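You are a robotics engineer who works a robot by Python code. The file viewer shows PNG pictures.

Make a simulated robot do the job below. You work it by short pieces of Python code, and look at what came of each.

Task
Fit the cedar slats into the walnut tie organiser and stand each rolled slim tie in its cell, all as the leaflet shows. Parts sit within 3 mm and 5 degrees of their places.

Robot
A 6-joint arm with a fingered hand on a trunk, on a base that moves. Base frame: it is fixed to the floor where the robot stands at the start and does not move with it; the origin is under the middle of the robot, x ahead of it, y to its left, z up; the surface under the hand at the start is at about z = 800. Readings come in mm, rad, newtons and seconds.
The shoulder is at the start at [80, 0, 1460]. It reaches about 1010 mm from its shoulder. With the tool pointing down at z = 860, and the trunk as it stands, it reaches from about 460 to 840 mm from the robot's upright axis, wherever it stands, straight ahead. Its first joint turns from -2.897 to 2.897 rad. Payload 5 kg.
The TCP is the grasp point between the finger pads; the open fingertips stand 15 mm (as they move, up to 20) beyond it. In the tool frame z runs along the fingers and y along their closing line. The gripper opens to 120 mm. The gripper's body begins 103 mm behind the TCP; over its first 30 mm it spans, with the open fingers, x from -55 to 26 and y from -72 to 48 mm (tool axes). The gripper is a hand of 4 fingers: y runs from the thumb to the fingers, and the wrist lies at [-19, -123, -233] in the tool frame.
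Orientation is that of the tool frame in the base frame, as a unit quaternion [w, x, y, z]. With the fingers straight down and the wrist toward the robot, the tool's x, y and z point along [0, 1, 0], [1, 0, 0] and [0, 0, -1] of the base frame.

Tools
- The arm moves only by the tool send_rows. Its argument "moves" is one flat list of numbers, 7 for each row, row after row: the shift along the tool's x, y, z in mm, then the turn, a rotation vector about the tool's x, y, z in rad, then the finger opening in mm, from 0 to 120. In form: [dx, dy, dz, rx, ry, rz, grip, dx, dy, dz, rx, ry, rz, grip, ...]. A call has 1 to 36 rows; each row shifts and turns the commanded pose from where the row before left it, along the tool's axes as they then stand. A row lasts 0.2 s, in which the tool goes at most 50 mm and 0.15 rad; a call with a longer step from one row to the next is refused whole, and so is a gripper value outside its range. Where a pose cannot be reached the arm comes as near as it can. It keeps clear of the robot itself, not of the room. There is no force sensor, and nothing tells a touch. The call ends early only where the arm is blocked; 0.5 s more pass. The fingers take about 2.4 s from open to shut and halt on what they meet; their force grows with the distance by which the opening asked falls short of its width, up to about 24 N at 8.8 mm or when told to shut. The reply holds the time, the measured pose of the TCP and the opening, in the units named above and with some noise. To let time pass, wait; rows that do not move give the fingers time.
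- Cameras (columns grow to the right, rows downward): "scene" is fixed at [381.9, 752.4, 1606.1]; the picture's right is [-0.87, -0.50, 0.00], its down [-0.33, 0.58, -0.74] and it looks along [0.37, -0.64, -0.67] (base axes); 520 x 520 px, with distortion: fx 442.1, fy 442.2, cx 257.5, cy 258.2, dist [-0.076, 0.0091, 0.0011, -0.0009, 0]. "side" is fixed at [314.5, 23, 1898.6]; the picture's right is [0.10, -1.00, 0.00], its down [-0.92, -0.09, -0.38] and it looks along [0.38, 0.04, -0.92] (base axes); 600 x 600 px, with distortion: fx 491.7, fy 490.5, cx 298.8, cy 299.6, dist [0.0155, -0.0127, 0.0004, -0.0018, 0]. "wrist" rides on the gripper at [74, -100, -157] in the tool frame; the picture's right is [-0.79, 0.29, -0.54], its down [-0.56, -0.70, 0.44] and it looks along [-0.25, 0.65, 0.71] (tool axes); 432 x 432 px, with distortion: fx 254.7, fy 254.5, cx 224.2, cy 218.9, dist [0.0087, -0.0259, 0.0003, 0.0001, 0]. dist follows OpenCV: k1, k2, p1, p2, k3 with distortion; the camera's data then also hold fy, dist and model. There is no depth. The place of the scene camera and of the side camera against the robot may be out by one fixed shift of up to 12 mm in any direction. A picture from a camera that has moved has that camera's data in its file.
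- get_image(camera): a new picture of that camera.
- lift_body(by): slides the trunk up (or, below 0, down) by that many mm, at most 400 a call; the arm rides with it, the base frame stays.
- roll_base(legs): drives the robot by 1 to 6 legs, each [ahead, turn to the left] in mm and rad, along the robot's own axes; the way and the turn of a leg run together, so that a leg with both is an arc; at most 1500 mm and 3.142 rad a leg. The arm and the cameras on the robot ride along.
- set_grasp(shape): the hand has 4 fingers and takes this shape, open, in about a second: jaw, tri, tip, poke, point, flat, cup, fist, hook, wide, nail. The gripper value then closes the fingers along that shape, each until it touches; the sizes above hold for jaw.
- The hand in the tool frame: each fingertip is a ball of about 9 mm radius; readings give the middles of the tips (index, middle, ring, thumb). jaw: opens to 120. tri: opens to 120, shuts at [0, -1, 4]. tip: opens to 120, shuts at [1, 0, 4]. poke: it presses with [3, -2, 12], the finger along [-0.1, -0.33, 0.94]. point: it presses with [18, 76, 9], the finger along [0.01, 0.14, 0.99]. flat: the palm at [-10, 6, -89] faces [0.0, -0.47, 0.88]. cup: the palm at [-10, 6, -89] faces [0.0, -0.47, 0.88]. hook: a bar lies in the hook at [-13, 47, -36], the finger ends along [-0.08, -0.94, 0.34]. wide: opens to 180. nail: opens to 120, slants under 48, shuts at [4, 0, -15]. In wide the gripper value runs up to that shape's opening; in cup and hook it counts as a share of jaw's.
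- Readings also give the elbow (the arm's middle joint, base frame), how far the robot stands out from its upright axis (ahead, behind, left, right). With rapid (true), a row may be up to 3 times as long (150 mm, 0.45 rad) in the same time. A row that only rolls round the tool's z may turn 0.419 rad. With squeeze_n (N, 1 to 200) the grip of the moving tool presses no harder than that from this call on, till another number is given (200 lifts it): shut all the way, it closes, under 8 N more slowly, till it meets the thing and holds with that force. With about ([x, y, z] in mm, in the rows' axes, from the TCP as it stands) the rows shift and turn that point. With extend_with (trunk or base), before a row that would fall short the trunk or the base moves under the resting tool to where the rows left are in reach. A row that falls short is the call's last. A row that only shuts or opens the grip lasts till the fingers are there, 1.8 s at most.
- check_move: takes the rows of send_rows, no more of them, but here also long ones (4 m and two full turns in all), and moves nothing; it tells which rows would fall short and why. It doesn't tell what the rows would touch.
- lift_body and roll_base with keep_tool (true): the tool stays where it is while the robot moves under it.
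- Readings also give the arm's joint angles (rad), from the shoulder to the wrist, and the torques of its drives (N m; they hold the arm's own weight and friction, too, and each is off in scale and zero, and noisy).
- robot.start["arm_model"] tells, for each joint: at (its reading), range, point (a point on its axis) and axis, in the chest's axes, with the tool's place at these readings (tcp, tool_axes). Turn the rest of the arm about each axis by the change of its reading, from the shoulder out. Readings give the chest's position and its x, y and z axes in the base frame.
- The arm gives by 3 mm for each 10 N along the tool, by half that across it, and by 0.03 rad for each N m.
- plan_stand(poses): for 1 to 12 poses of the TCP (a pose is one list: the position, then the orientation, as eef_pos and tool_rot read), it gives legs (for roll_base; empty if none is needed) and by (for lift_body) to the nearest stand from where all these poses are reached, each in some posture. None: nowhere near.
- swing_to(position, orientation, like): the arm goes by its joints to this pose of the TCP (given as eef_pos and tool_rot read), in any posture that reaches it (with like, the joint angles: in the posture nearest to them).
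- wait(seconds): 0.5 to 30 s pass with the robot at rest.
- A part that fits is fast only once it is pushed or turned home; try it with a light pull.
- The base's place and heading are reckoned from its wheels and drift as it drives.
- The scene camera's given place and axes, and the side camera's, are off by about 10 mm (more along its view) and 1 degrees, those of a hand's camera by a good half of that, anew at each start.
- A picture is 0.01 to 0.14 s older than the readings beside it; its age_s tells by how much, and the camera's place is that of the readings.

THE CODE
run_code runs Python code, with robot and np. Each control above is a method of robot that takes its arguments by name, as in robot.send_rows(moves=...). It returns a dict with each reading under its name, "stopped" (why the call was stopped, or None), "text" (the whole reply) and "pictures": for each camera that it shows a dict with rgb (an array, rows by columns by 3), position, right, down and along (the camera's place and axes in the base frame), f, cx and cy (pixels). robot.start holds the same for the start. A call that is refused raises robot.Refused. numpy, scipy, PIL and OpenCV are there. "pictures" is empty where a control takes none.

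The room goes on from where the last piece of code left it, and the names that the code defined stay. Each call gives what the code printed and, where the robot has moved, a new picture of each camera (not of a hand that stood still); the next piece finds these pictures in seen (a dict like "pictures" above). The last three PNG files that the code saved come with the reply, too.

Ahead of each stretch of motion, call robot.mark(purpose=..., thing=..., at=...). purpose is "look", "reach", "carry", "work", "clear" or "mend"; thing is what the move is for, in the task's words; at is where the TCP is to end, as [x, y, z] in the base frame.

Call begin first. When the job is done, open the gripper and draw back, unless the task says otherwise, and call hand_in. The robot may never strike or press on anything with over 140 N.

Request:
begin()

```text
The code runs in /workdir/runs/start0.
time_s: 0.0
eef_pos: [501.1, -321.7, 1138.2]
tool_rot: [0.0, 0.707, 0.707, 0.001]
gripper_width: 120.0
shape: jaw
fingertips: [[9.0, 67.6, 4.2], [-14.1, 69.0, 5.2], [-36.4, 69.8, 0.4], [-0.6, -68.9, 2.6]]
joint angles: [0.852, 0.482, 0.0, 2.035, 0.522, -2.0, -0.504]
joint torques: [1.4, 22.22, 1.64, 3.13, 0.51, 1.45, 0.11]
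elbow: [227.6, -168.6, 1117.9]
trunk travel left (down, up): [-739.0, 101.0]
robot x, y, heading: [0.7, 1.6, 0.003]
stands out: [593.0, 296.0, 338.0, 395.0]
chest position: [0.2, 0.3, 1461.4]
chest axes: [[1.0, 0.0, -0.0001], [0.0, 1.0, 0.0001], [0.0001, -0.0001, 1.0]]
at 0 s; pictures: scene, wrist, side
```

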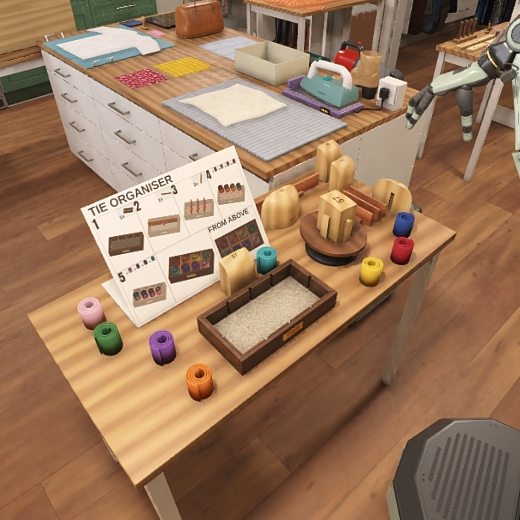

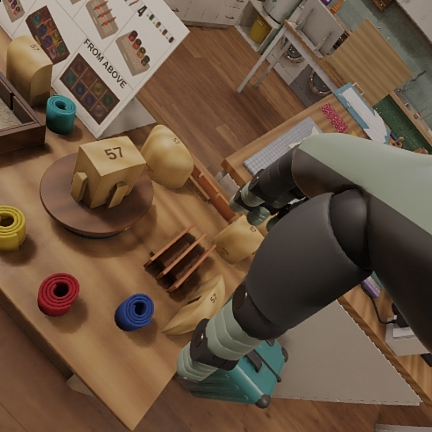

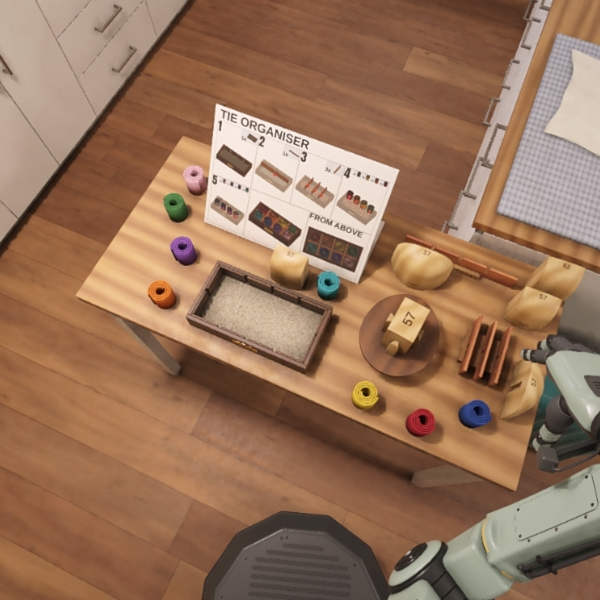

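```python
import numpy as np, cv2
from PIL import Image
print(robot.start.keys())
for k,v in robot.start.items():
    if k!='pictures': print(k, v)
P=robot.start['pictures']
for k,v in P.items():
    print(k,{a:(b if a!='rgb' else b.shape) for a,b in v.items()})
def crop(im,x0,y0,x1,y1,s,name):
    c=im[y0:y1,x0:x1]
    c=cv2.resize(c,None,fx=s,fy=s,interpolation=cv2.INTER_CUBIC)
    Image.fromarray(c).save(name)
crop(P['side']['rgb'],195,95,405,295,5,'a.png')
crop(P['scene']['rgb'],70,135,290,335,5,'b.png')
crop(P['wrist']['rgb'],0,0,260,370,3,'c.png')
```

```text
dict_keys(['stopped', 'text', 'time_s', 'eef_pos', 'tool_rot', 'gripper_width', 'shape', 'fingertips', 'joint angles', 'joint torques', 'elbow', 'trunk travel left (down, up)', 'robot x, y, heading', 'stands out', 'chest position', 'chest axes', 'pictures', 'arm_model'])
stopped None
text time_s: 0.0
eef_pos: [501.1, -321.7, 1138.2]
tool_rot: [0.0, 0.707, 0.707, 0.001]
gripper_width: 120.0
shape: jaw
fingertips: [[9.0, 67.6, 4.2], [-14.1, 69.0, 5.2], [-36.4, 69.8, 0.4], [-0.6, -68.9, 2.6]]
joint angles: [0.852, 0.482, 0.0, 2.035, 0.522, -2.0, -0.504]
joint torques: [1.4, 22.22, 1.64, 3.13, 0.51, 1.45, 0.11]
elbow: [227.6, -168.6, 1117.9]
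trunk travel left (down, up): [-739.0, 101.0]
robot x, y, heading: [0.7, 1.6, 0.003]
stands out: [593.0, 296.0, 338.0, 395.0]
chest position: [0.2, 0.3, 1461.4]
chest axes: [[1.0, 0.0, -0.0001], [0.0, 1.0, 0.0001], [0.0001, -0.0001, 1.0]]
time_s 0.0
eef_pos [501.1, -321.7, 1138.2]
tool_rot [0.0, 0.707, 0.707, 0.001]
gripper_width 120.0
shape jaw
fingertips [[9.0, 67.6, 4.2], [-14.1, 69.0, 5.2], [-36.4, 69.8, 0.4], [-0.6, -68.9, 2.6]]
joint angles [0.852, 0.482, 0.0, 2.035, 0.522, -2.0, -0.504]
joint torques [1.4, 22.22, 1.64, 3.13, 0.51, 1.45, 0.11]
elbow [227.6, -168.6, 1117.9]
trunk travel left (down, up) [-739.0, 101.0]
robot x, y, heading [0.7, 1.6, 0.003]
stands out [593.0, 296.0, 338.0, 395.0]
chest position [0.2, 0.3, 1461.4]
chest axes [[1.0, 0.0, -0.0001], [0.0, 1.0, 0.0001], [0.0001, -0.0001, 1.0]]
arm_model {'at': [0.8519, 0.48241, 0.0, 2.0354, 0.52133, -2.00032, -0.50527], 'range': [[-2.86234, 2.86234], [-1.15192, 2.16421], [0.0, 0.0], [0.03491, 2.56563], [-2.86234, 2.86234], [-2.00713, 2.00713], [-3.00197, 3.00197]], 'point': [[79.9, 0.2, 105.1], [79.9, 0.2, 0.1], [117.2, -42.5, -108.1], [226.9, -167.8, -342.6], [289.4, -239.2, -276.9], [378.3, -340.8, -89.3], [420.5, -340.8, -145.2]], 'axis': [[0.0001, -0.0001, -1.0], [-0.7525, -0.6586, 0.0], [0.0, 0.0, 0.0], [-0.7525, -0.6586, 0.0], [0.3847, -0.4395, 0.8117], [-0.3863, -0.8753, -0.2909], [0.602, -0.0003, -0.7985]], 'slides': [False, False, False, False, False, False, False], 'tcp': [501.3, -321.5, -322.3], 'tool_axes': [[-0.0002, 1.0, -0.0006], [1.0, 0.0002, 0.0002], [0.0002, -0.0006, -1.0]]}
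scene {'position': array([ 381.9,  752.4, 1606.1]), 'right': array([-0.8669, -0.4984,  0.    ]), 'down': array([-0.3345,  0.5818, -0.7413]), 'along': array([ 0.3695, -0.6427, -0.6711]), 'f': 442.1, 'cx': 257.5, 'cy': 258.2, 'fy': 442.2, 'dist': array([-0.076 ,  0.0091,  0.0011, -0.0009,  0.    ]), 'model': 'radial', 'age_s': 0.093, 'rgb': (520, 520, 3)}
wrist {'position': array([ 401.7, -247.9, 1295.6]), 'right': array([ 0.2885, -0.7895,  0.5418]), 'down': array([-0.7002, -0.5599, -0.443 ]), 'along': array([ 0.6531, -0.2516, -0.7142]), 'f': 254.7, 'cx': 224.2, 'cy': 218.9, 'fy': 254.5, 'dist': array([ 0.0087, -0.0259,  0.0003,  0.0001,  0.    ]), 'model': 'radial', 'age_s': 0.028, 'rgb': (432, 432, 3)}
side {'position': array([ 314.5,   23. , 1898.6]), 'right': array([ 0.0975, -0.9952,  0.    ]), 'down': array([-0.9203, -0.0901, -0.3808]), 'along': array([ 0.3789,  0.0371, -0.9247]), 'f': 491.7, 'cx': 298.8, 'cy': 299.6, 'fy': 490.5, 'dist': array([ 0.0155, -0.0127,  0.0004, -0.0018,  0.    ]), 'model': 'radial', 'age_s': 0.074, 'rgb': (600, 600, 3)}
at 0 s; pictures: a.png, b.png, c.png
```

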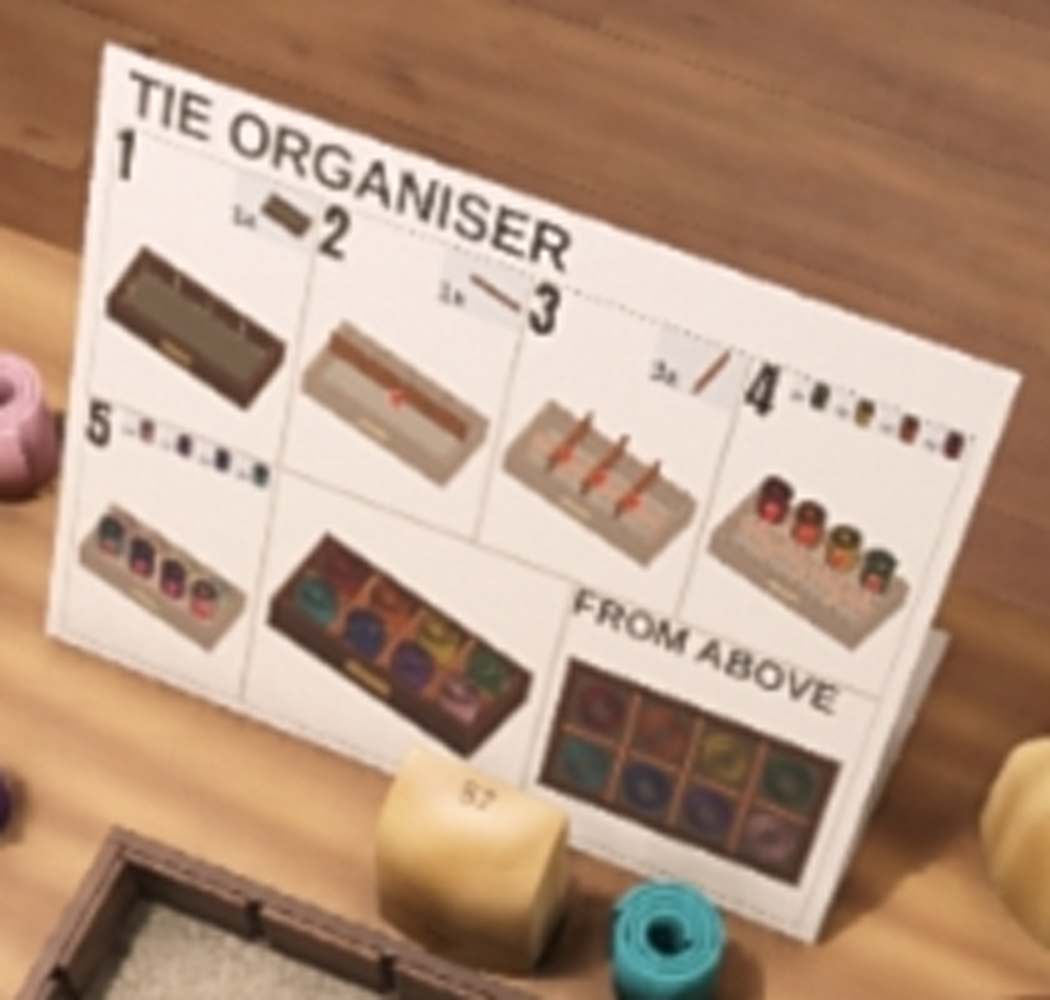

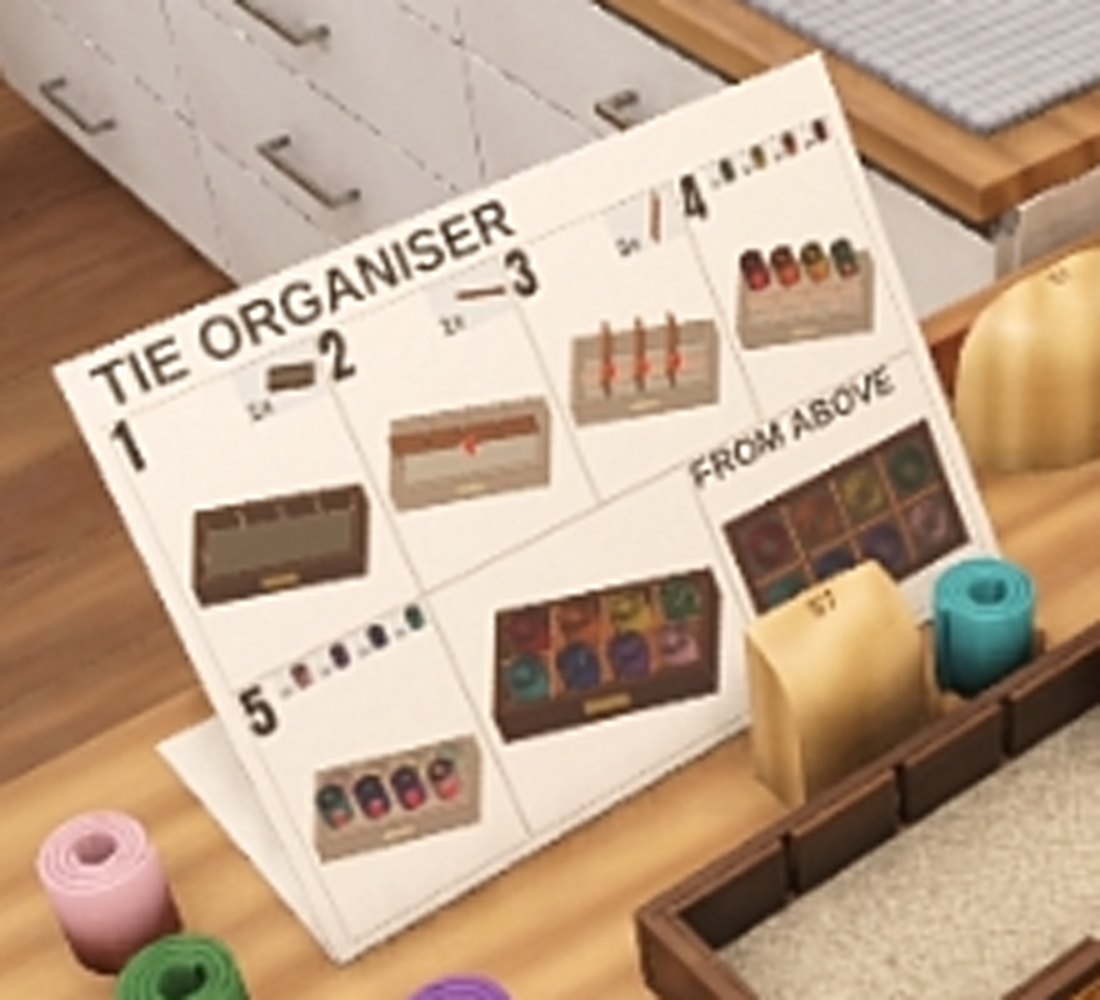

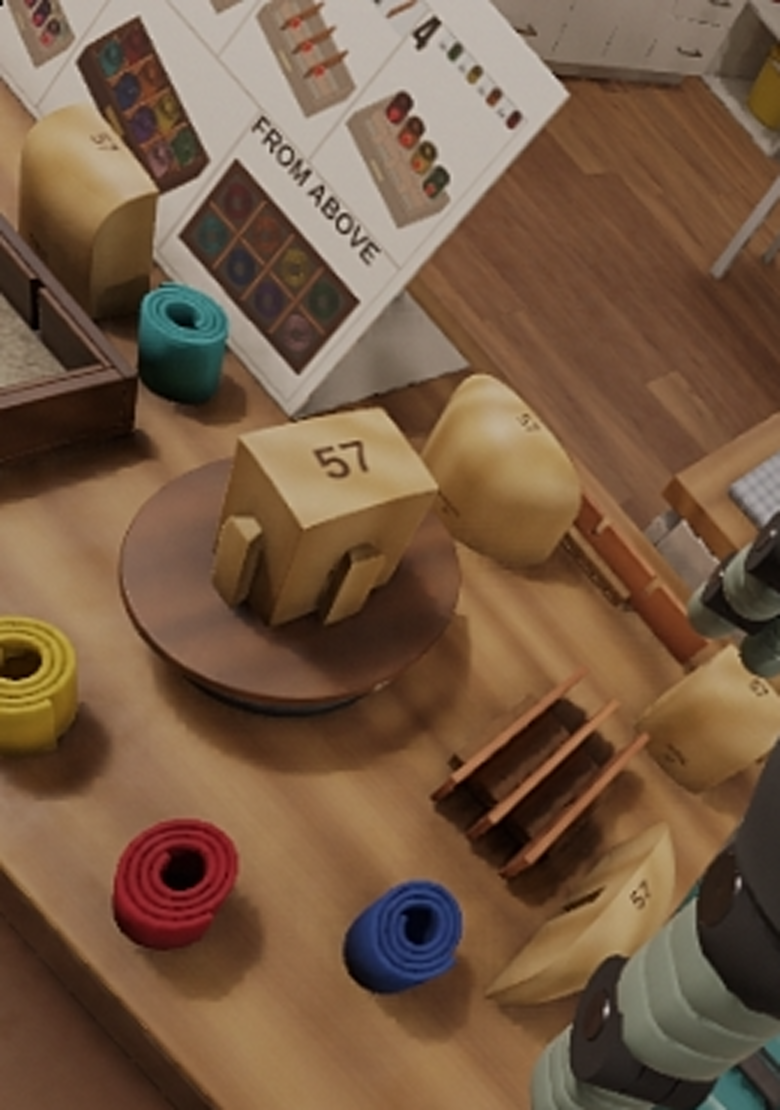

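```python
def grab(cam,n=8):
    ims=[];
    for i in range(n):
        r=robot.get_image(camera=cam)
        p=r['pictures'][cam]
        ims.append(p['rgb'].astype(np.float32))
    q=dict(p); q['rgb']=np.clip(np.mean(ims,0)+.5,0,255).astype(np.uint8); q['f32']=np.mean(ims,0)
    q['std']=np.std(ims,0).mean()
    return q
S0={c:grab(c,10) for c in ['side','scene','wrist']}
for c in S0: print(c,S0[c]['std'],S0[c]['position'])
def crop(im,x0,y0,x1,y1,s,name,grid=10,gamma=1.0,pts=None,lines=None):
    c=im[y0:y1,x0:x1].astype(np.float32)
    c=255*(np.clip(c,0,255)/255)**gamma
    c=cv2.resize(c,None,fx=s,fy=s,interpolation=cv2.INTER_CUBIC)
    c=np.ascontiguousarray(np.clip(c,0,255).astype(np.uint8))
    T=lambda u,v:(int(round(((u-x0+.5)*s-.5)*16)),int(round(((v-y0+.5)*s-.5)*16)))
    if grid:
        for x in range((x0//grid+1)*grid,x1,grid):
            X=int((x-x0+.5)*s); cv2.line(c,(X,0),(X,8),(0,255,255),1); cv2.putText(c,str(x),(X-12,20),0,.38,(0,255,255),1)
        for y in range((y0//grid+1)*grid,y1,grid):
            Y=int((y-y0+.5)*s); cv2.line(c,(0,Y),(8,Y),(0,255,255),1); cv2.putText(c,str(y),(10,Y+4),0,.38,(0,255,255),1)
    if lines is not None:
        for L in lines:
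            for a,b in zip(L[:-1],L[1:]):
                cv2.line(c,T(*a),T(*b),(0,255,0),1,cv2.LINE_AA,4)
    if pts is not None:
        for u,v in pts: cv2.circle(c,T(u,v),32,(0,255,255),-1,cv2.LINE_AA,4)
    Image.fromarray(c).save(name)
crop(S0['side']['f32'],380,220,600,450,5,'a.png',gamma=.8)
crop(S0['scene']['f32'],250,130,430,300,6,'b.png',gamma=.8)
crop(S0['side']['f32'],175,240,355,380,6,'c.png',gamma=.7)
```

```text
side 0.71079785 [ 314.5   23.  1898.6]
scene 0.73632294 [ 381.9  752.4 1606.1]
wrist 4.16873 [ 401.7 -247.9 1295.6]
at 0 s; pictures: a.png, b.png, c.png
```

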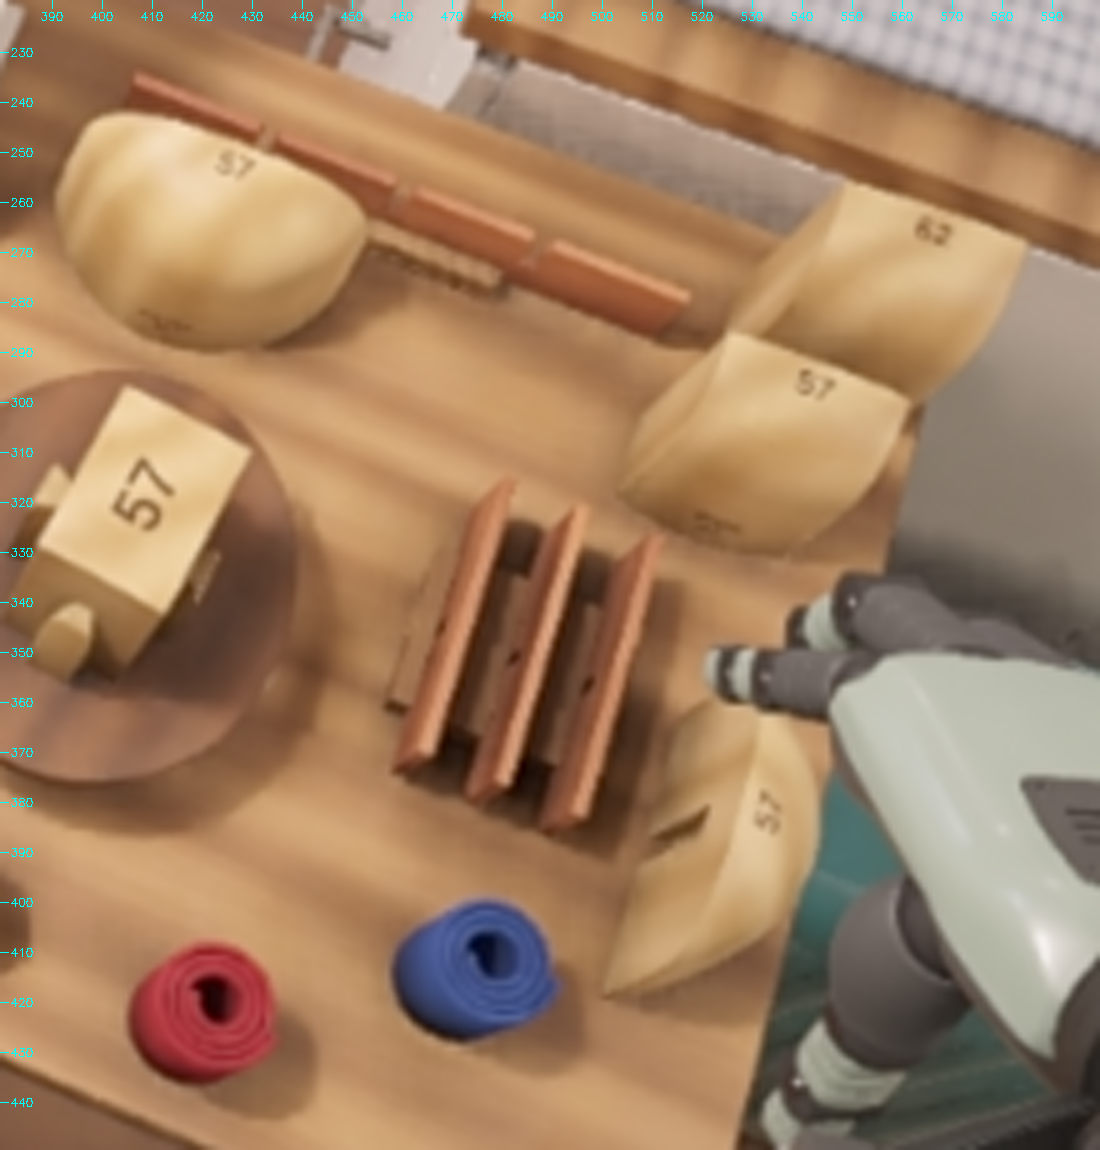

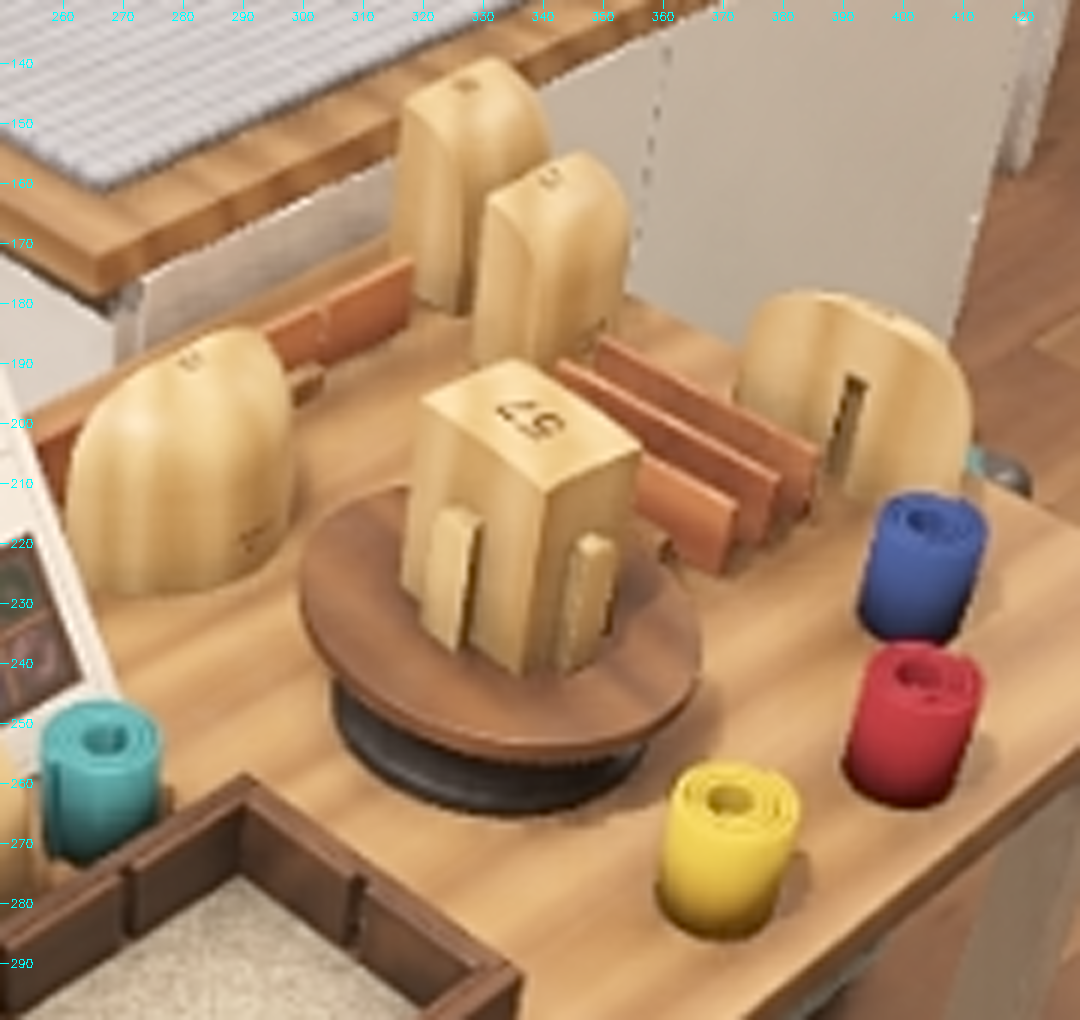

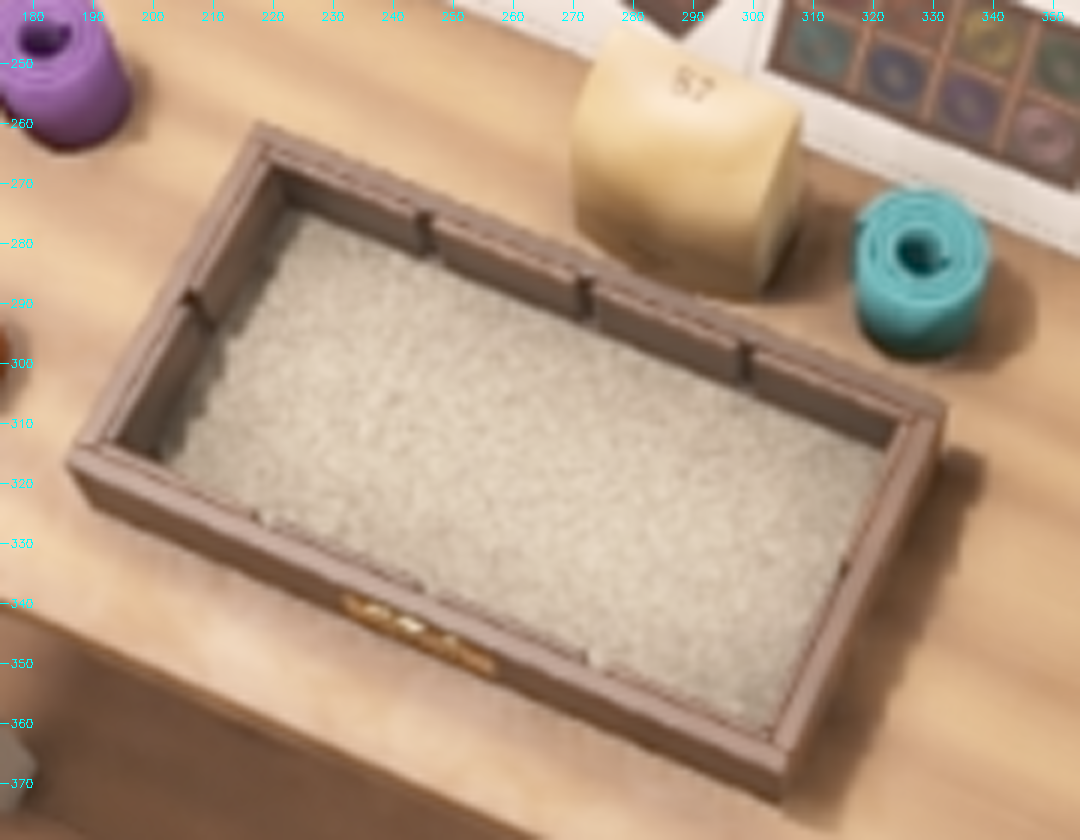

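```python
crop(S0['scene']['f32'],190,240,350,385,7,'a.png',gamma=.7)
crop(S0['wrist']['f32'],100,140,290,340,6,'b.png',gamma=.65)
crop(S0['wrist']['f32'],0,20,200,230,5,'c.png',gamma=.65)
```

```text
at 0 s; pictures: a.png, b.png, c.png
```

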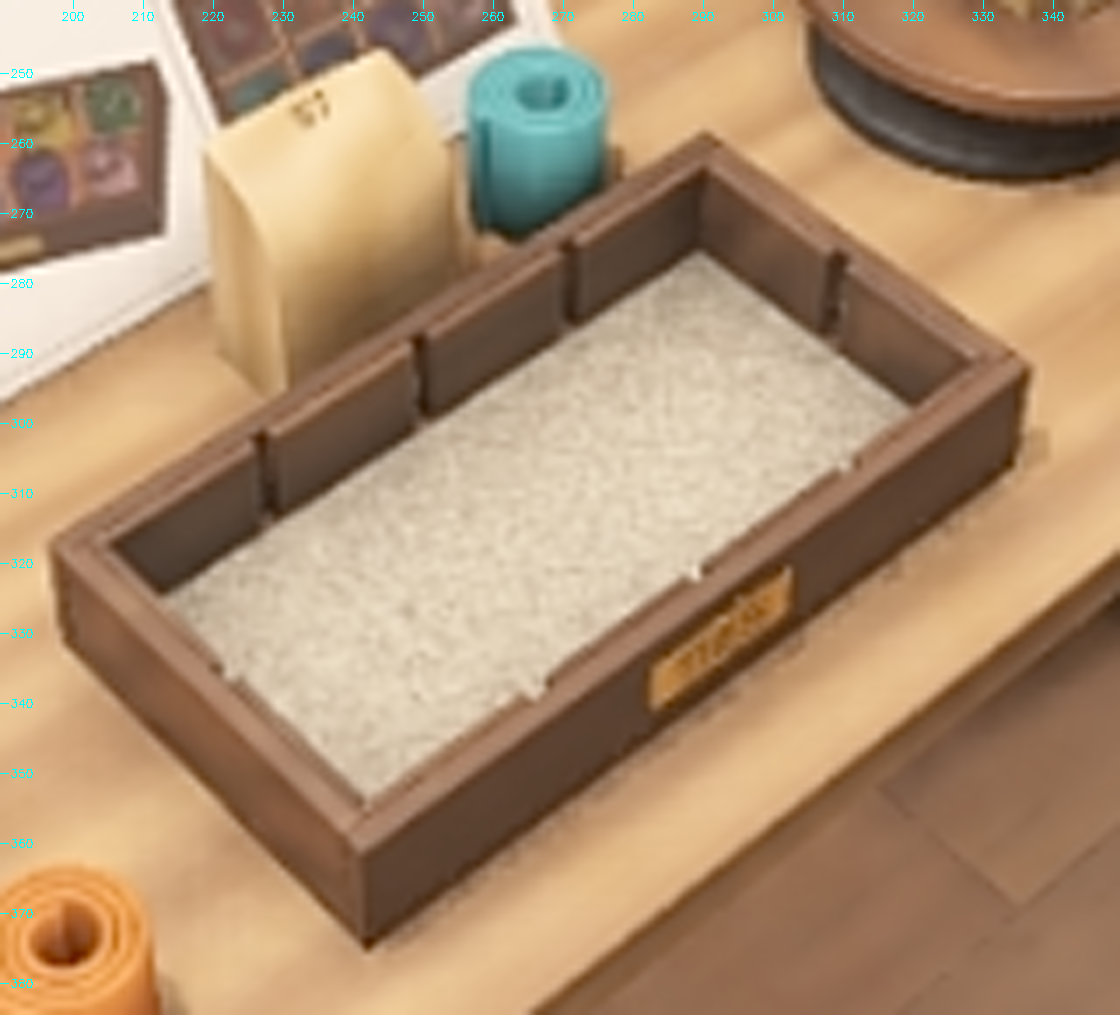

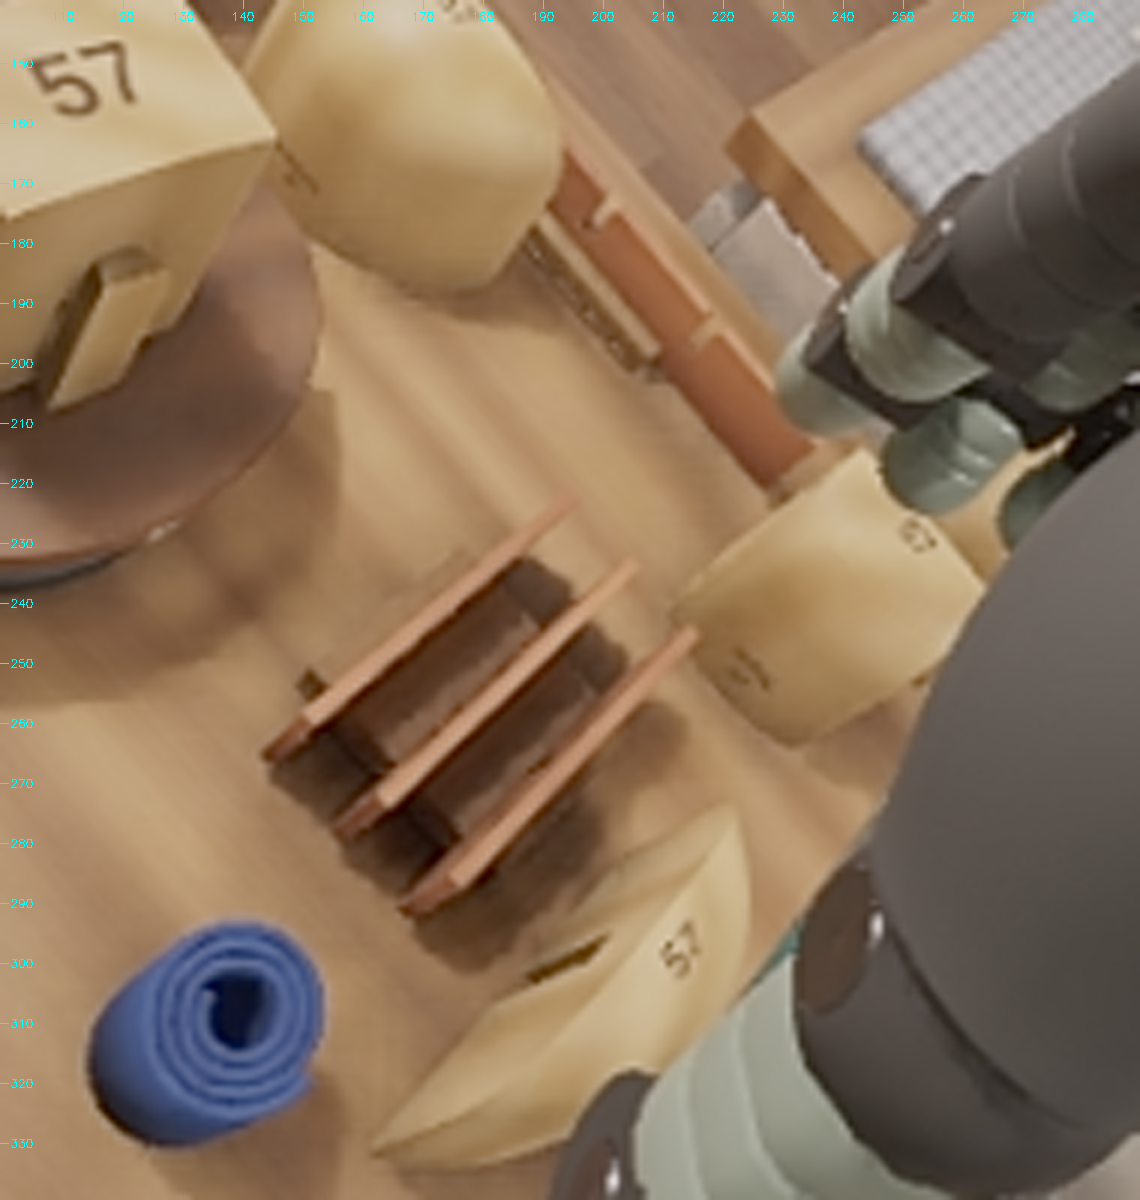

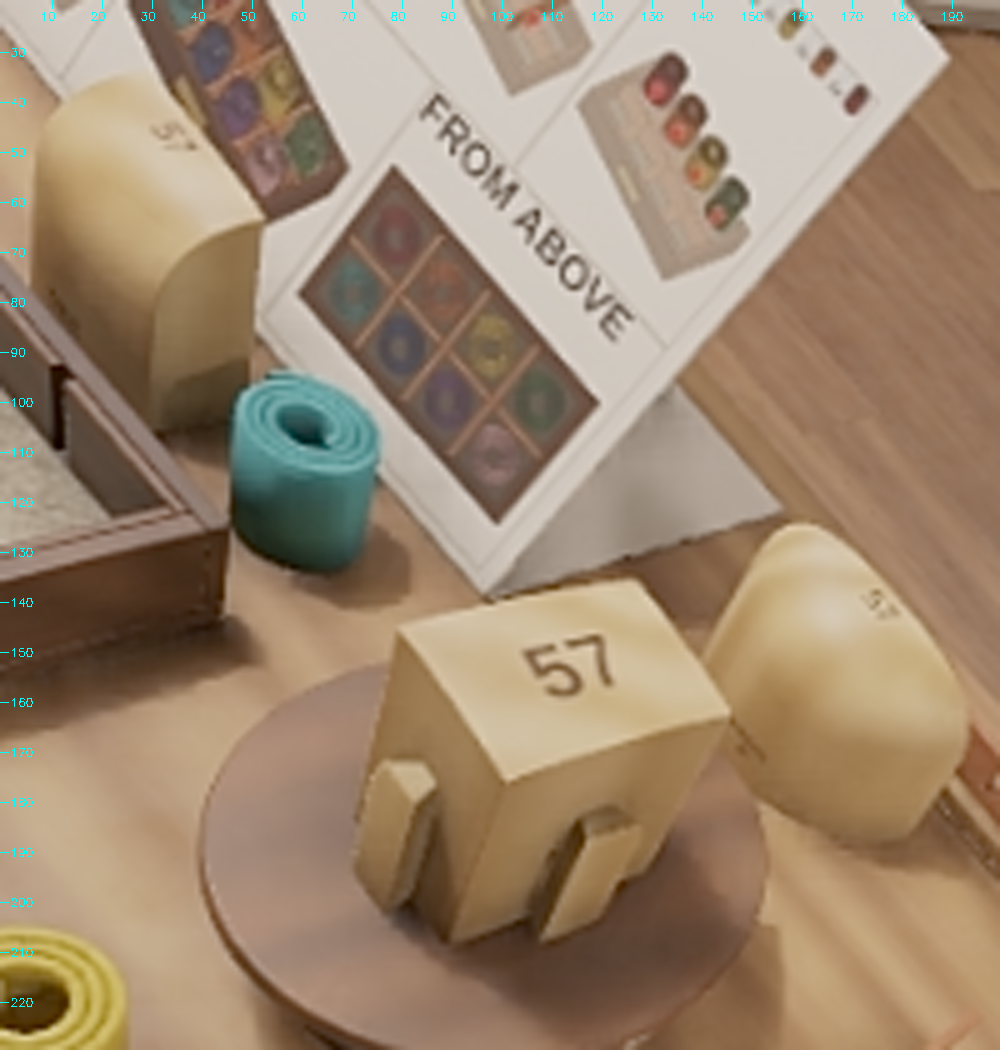

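```python
from scipy.spatial.transform import Rotation as Rot
from scipy.optimize import least_squares
np.set_printoptions(precision=2,suppress=True,linewidth=150)
def camR(c):
    M=np.array([c['right'],c['down'],c['along']]).T
    U,_,Vt=np.linalg.svd(M); return U@Vt
def mk(c,R=None,p=None):
    return dict(R=camR(c) if R is None else R,p=np.array(c['position'],float) if p is None else p,K=np.array([[c['f'],0,c['cx']],[0,c['fy'],c['cy']],[0,0,1]]),d=np.array(c['dist'],float))
def proj(C,X):
    X=np.atleast_2d(X); Y=(X-C['p'])@C['R']
    x=Y[:,0]/Y[:,2]; y=Y[:,1]/Y[:,2]; k1,k2,p1,p2,k3=C['d']; r2=x*x+y*y
    f=1+k1*r2+k2*r2*r2+k3*r2**3
    xd=x*f+2*p1*x*y+p2*(r2+2*x*x); yd=y*f+p1*(r2+2*y*y)+2*p2*x*y
    K=C['K']; return np.c_[K[0,0]*xd+K[0,2],K[1,1]*yd+K[1,2]]
def ray(C,uv):
    n=cv2.undistortPointsIter(np.array(uv,float).reshape(-1,1,2),C['K'],C['d'],None,None,(3,50,1e-9)).reshape(-1,2)
    d=np.c_[n,np.ones(len(n))]@C['R'].T
    return d/np.linalg.norm(d,axis=1,keepdims=True)
def onz(C,uv,z):
    d=ray(C,uv); return (C['p']+d*((z-C['p'][2])/d[:,2:3])).squeeze()
def tri(obs):
    A=np.zeros((3,3));b=np.zeros(3)
    for C,uv in obs:
        d=ray(C,uv)[0]; M=np.eye(3)-np.outer(d,d); A+=M;b+=M@C['p']
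    return np.linalg.solve(A,b)
def px(x0,y0,s): return lambda X,Y:(x0+(X+.5)/s-.5,y0+(Y+.5)/s-.5)
OBS={}
def add(cam,f,**kw):
    for k,v in kw.items(): OBS.setdefault(k,{})[cam]=f(*v)
add('side',px(380,220,5),kBL=(128,386),kBR=(251,453),kFR=(163,614),kFL=(39,545),s1B=(508,482),s1F=(426,750),s2B=(580,507),s2F=(502,782),s3B=(655,537),s3F=(577,817),LR=(688,298),LL=(136,76),n1=(267,135),n2=(402,187),n3=(544,240),red=(217,998),blue=(492,955))
add('scene',px(250,130,6),kBL=(420,399),kBR=(515,359),kFR=(642,447),kFL=(546,492),s1F=(735,503),s2F=(778,477),s2B=(560,362),s3F=(820,447),s3B=(601,340),LR=(411,260),n3=(322,308),blue=(930,520),red=(924,674),yellow=(733,797),teal=(102,737))
add('wrist',px(0,20,5),kBL=(635,579),kBR=(730,714),kFR=(506,781),kFL=(398,631),teal=(305,423),bBR=(226,527),lfTR=(951,57),lfBR=(487,597))
add('wrist',px(100,140,6),s1B=(574,503),s1F=(310,718),s2B=(633,565),s2F=(385,798),s3B=(694,631),s3F=(456,878),n2=(612,203),n3=(715,325),blue=(240,1005))
add('side',px(175,240,6),bBL=(259,121),bBR=(947,405),bFR=(785,767),bFL=(66,464),bFRb=(780,803),bFLb=(92,503),teal=(922,250))
add('scene',px(190,240,7),bBL=(49,547),bBR=(706,130),bFR=(1032,369),bFL=(363,852),bFLb=(368,948),bFRb=(1015,464))
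add('side',px(195,95,5),lfTL=(106,42),lfTR=(1022,374),lfBR=(812,943),lfBL=(47,633))
add('scene',px(70,135,5),lfTL=(50,366),lfTR=(820,51),lfBL=(340,963))
crop(S0['side']['f32'],65,125,225,325,6,'a.png',gamma=.8)
crop(S0['scene']['f32'],20,285,230,500,5,'b.png',gamma=.8)
crop(S0['side']['f32'],335,365,535,500,6,'c.png',gamma=.8)
C0={c:mk(S0[c]) for c in S0}
for k,o in OBS.items():
    if len(o)>1:
        X=tri([(C0[c],uv) for c,uv in o.items()]); print(k,X,[ (c,(proj(C0[c],X)[0]-uv)) for c,uv in o.items()])
```

```text
kBL [ 720.95 -152.11  967.99] [('side', array([-2.12,  0.89])), ('scene', array([-1.2 , -2.55])), ('wrist', array([-0.45,  3.18]))]
kBR [ 697.08 -202.08  967.41] [('side', array([-2.27,  0.6 ])), ('scene', array([-1.05, -2.32])), ('wrist', array([-0.32,  3.18]))]
kFR [ 626.04 -168.16  966.15] [('side', array([-1.97,  0.34])), ('scene', array([-1.34, -2.36])), ('wrist', array([-1.07,  3.87]))]
kFL [ 649.66 -118.62  965.57] [('side', array([-1.93,  0.69])), ('scene', array([-1.4 , -2.51])), ('wrist', array([-0.87,  3.65]))]
s1B [ 737.39 -344.42  864.68] [('side', array([-0.97,  0.36])), ('wrist', array([1.02, 0.06]))]
s1F [ 612.36 -304.52  854.22] [('side', array([-2.32,  0.47])), ('scene', array([-1.44, -1.78])), ('wrist', array([0.01, 3.13]))]
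s2B [ 731.22 -377.52  853.83] [('side', array([-2.07,  0.94])), ('scene', array([-1.27, -1.72])), ('wrist', array([0.14, 2.12]))]
s2F [ 601.81 -336.76  853.75] [('side', array([-2.38,  0.32])), ('scene', array([-1.62, -1.86])), ('wrist', array([-0.2,  3.6]))]
s3B [ 721.09 -409.96  852.99] [('side', array([-2.36,  0.61])), ('scene', array([-1.3 , -1.84])), ('wrist', array([0.06, 2.59]))]
s3F [ 589.98 -367.33  856.41] [('side', array([-2.32, -0.18])), ('scene', array([-1.38, -1.61])), ('wrist', array([-0.19,  3.72]))]
LR [ 843.14 -441.95  843.82] [('side', array([-0.08,  2.22])), ('scene', array([-1.3 , -0.91]))]
n2 [ 885.69 -302.58  858.25] [('side', array([-1.17,  0.47])), ('wrist', array([1.13, 0.1 ]))]
n3 [ 863.25 -367.61  851.65] [('side', array([-2.41,  1.96])), ('scene', array([-1.56, -2.19])), ('wrist', array([0.39, 1.82]))]
red [ 494.47 -219.14  854.33] [('side', array([-0.14,  2.02])), ('scene', array([-1.41, -0.73]))]
blue [ 525.55 -326.74  862.15] [('side', array([-2.36,  0.12])), ('scene', array([-1.9 , -1.71])), ('wrist', array([-0.41,  4.6 ]))]
teal [788.58   4.69 863.53] [('scene', array([-1.21, -2.27])), ('wrist', array([-0.31,  2.35])), ('side', array([-1.57,  0.85]))]
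bBR [727.69 -10.02 859.11] [('wrist', array([-0.59,  2.41])), ('side', array([-1.41,  0.65])), ('scene', array([-1.25, -2.11]))]
lfTR [ 956.66 -116.94 1067.8 ] [('wrist', array([0.01, 1.98])), ('side', array([-1.61,  2.44])), ('scene', array([-1.35, -2.62]))]
lfBR [812.57 -68.67 819.44] [('wrist', array([ 0.23, -0.05])), ('side', array([-0.14,  0.15]))]
bBL [822.27 266.22 850.86] [('side', array([0.03, 1.98])), ('scene', array([-1.72, -1.22]))]
bFR [581.8   35.08 847.47] [('side', array([-0.21,  2.17])), ('scene', array([-1.73, -1.05]))]
bFL [673.25 315.69 851.76] [('side', array([-0.08,  1.23])), ('scene', array([-1.14, -0.77]))]
bFRb [580.75  36.22 800.42] [('side', array([-0.17,  1.72])), ('scene', array([-1.39, -0.84]))]
bFLb [673.74 316.06 803.12] [('side', array([-0.12,  1.64])), ('scene', array([-1.53, -1.04]))]
lfTL [1096.48  280.4  1063.66] [('side', array([0.53, 2.75])), ('scene', array([-2.14, -1.75]))]
lfBL [950.74 329.24 805.22] [('side', array([0.13, 1.89])), ('scene', array([-1.69, -1.21]))]
at 0 s; pictures: a.png, b.png, c.png
```

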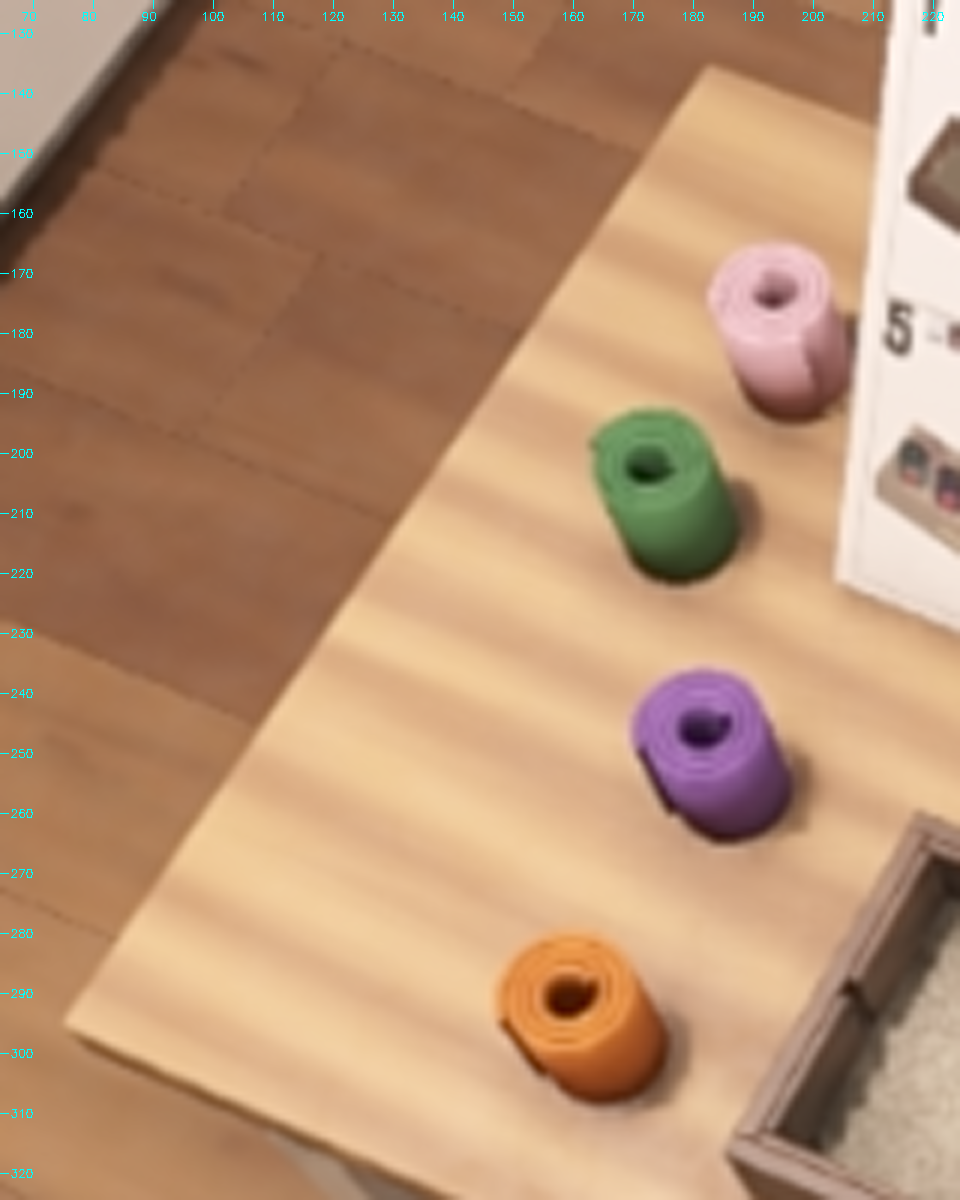

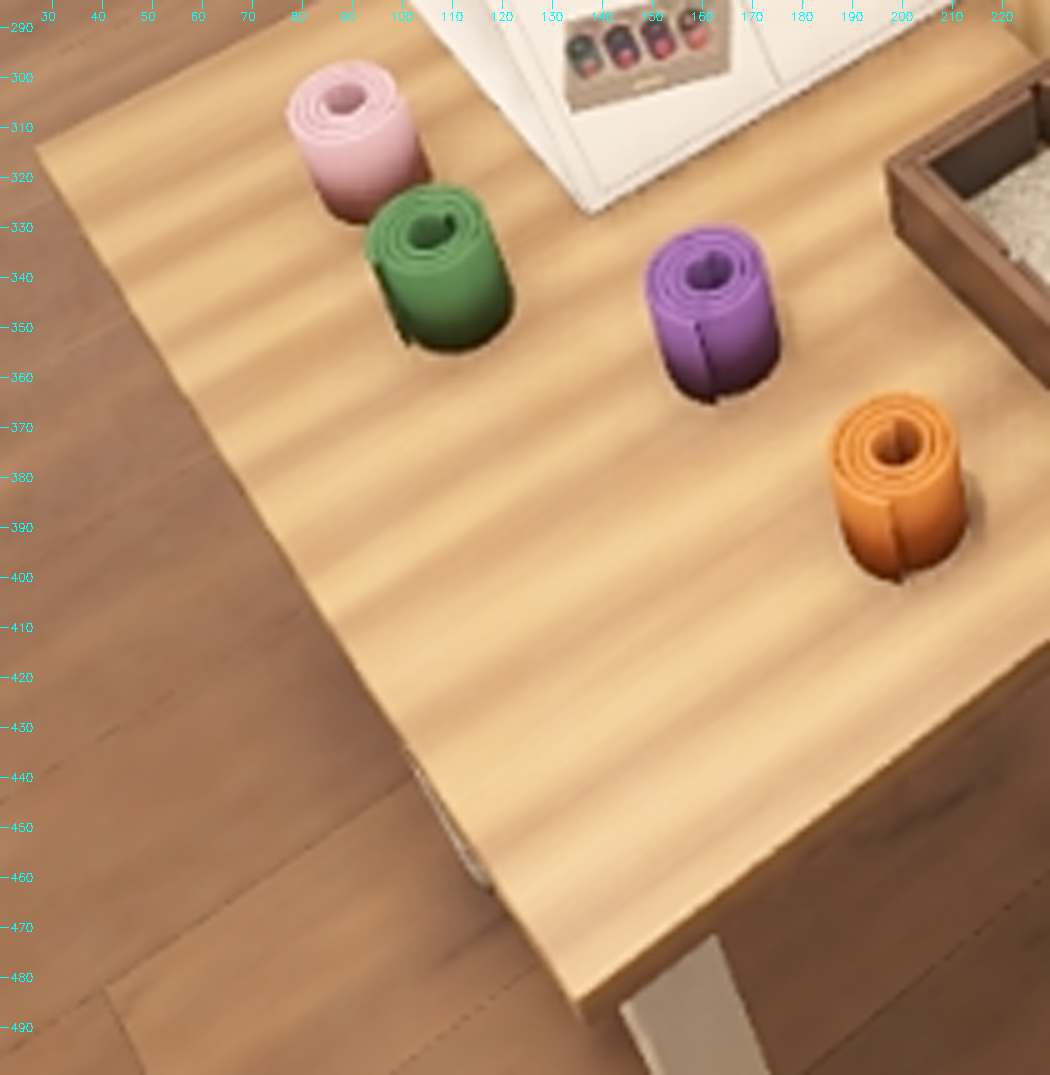

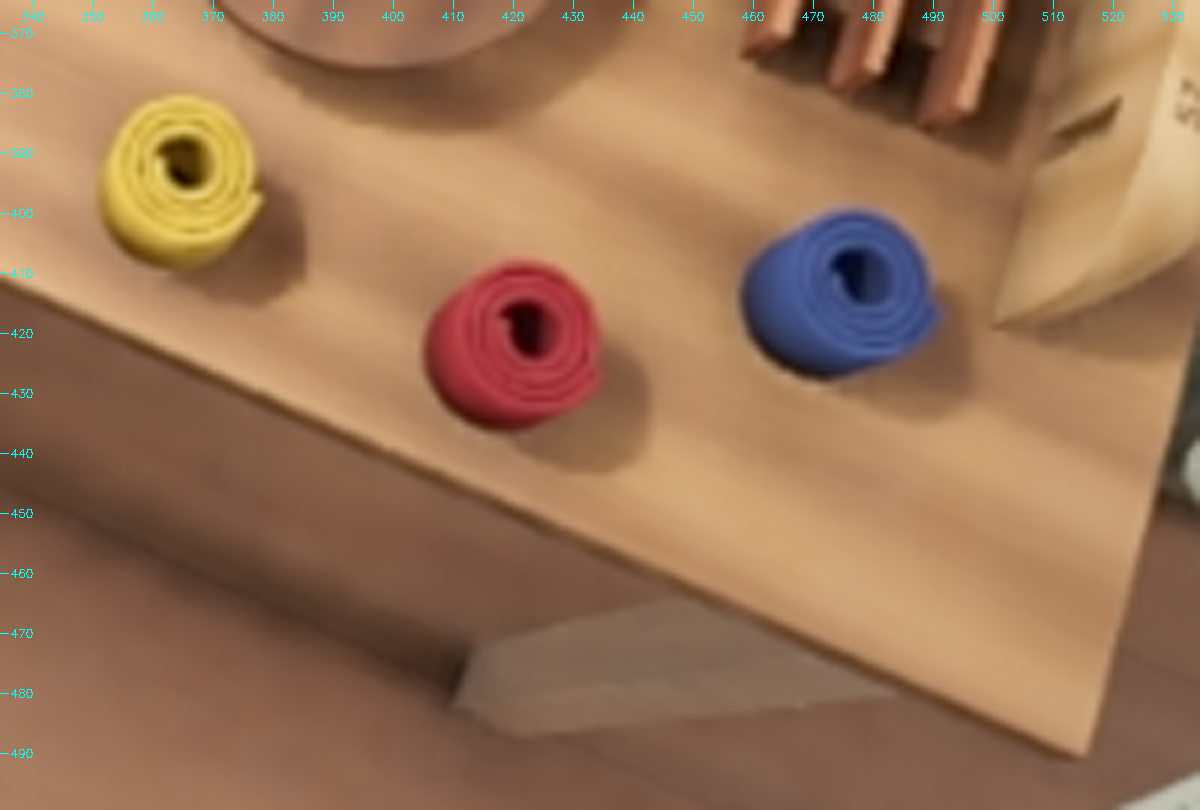

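```python
add('side',px(65,125,6),tBL=(709,64),tFL=(64,1023),pink=(773,291),green=(649,464),purple=(703,728),orange=(570,996))
add('scene',px(20,285,5),tBL=(35,149),tFL=(580,1000),pink=(345,98),green=(431,231),purple=(708,271),orange=(897,444))
add('side',px(335,365,6),tFR=(1087,753),yellow=(184,162))
crop(S0['scene']['f32'],380,60,520,270,5,'a.png',gamma=.8)
crop(S0['wrist']['f32'],0,190,180,432,5,'b.png',gamma=.7)
crop(S0['side']['f32'],500,320,600,480,7,'c.png',gamma=.7)
```

```text
at 0 s; pictures: a.png, b.png, c.png
```

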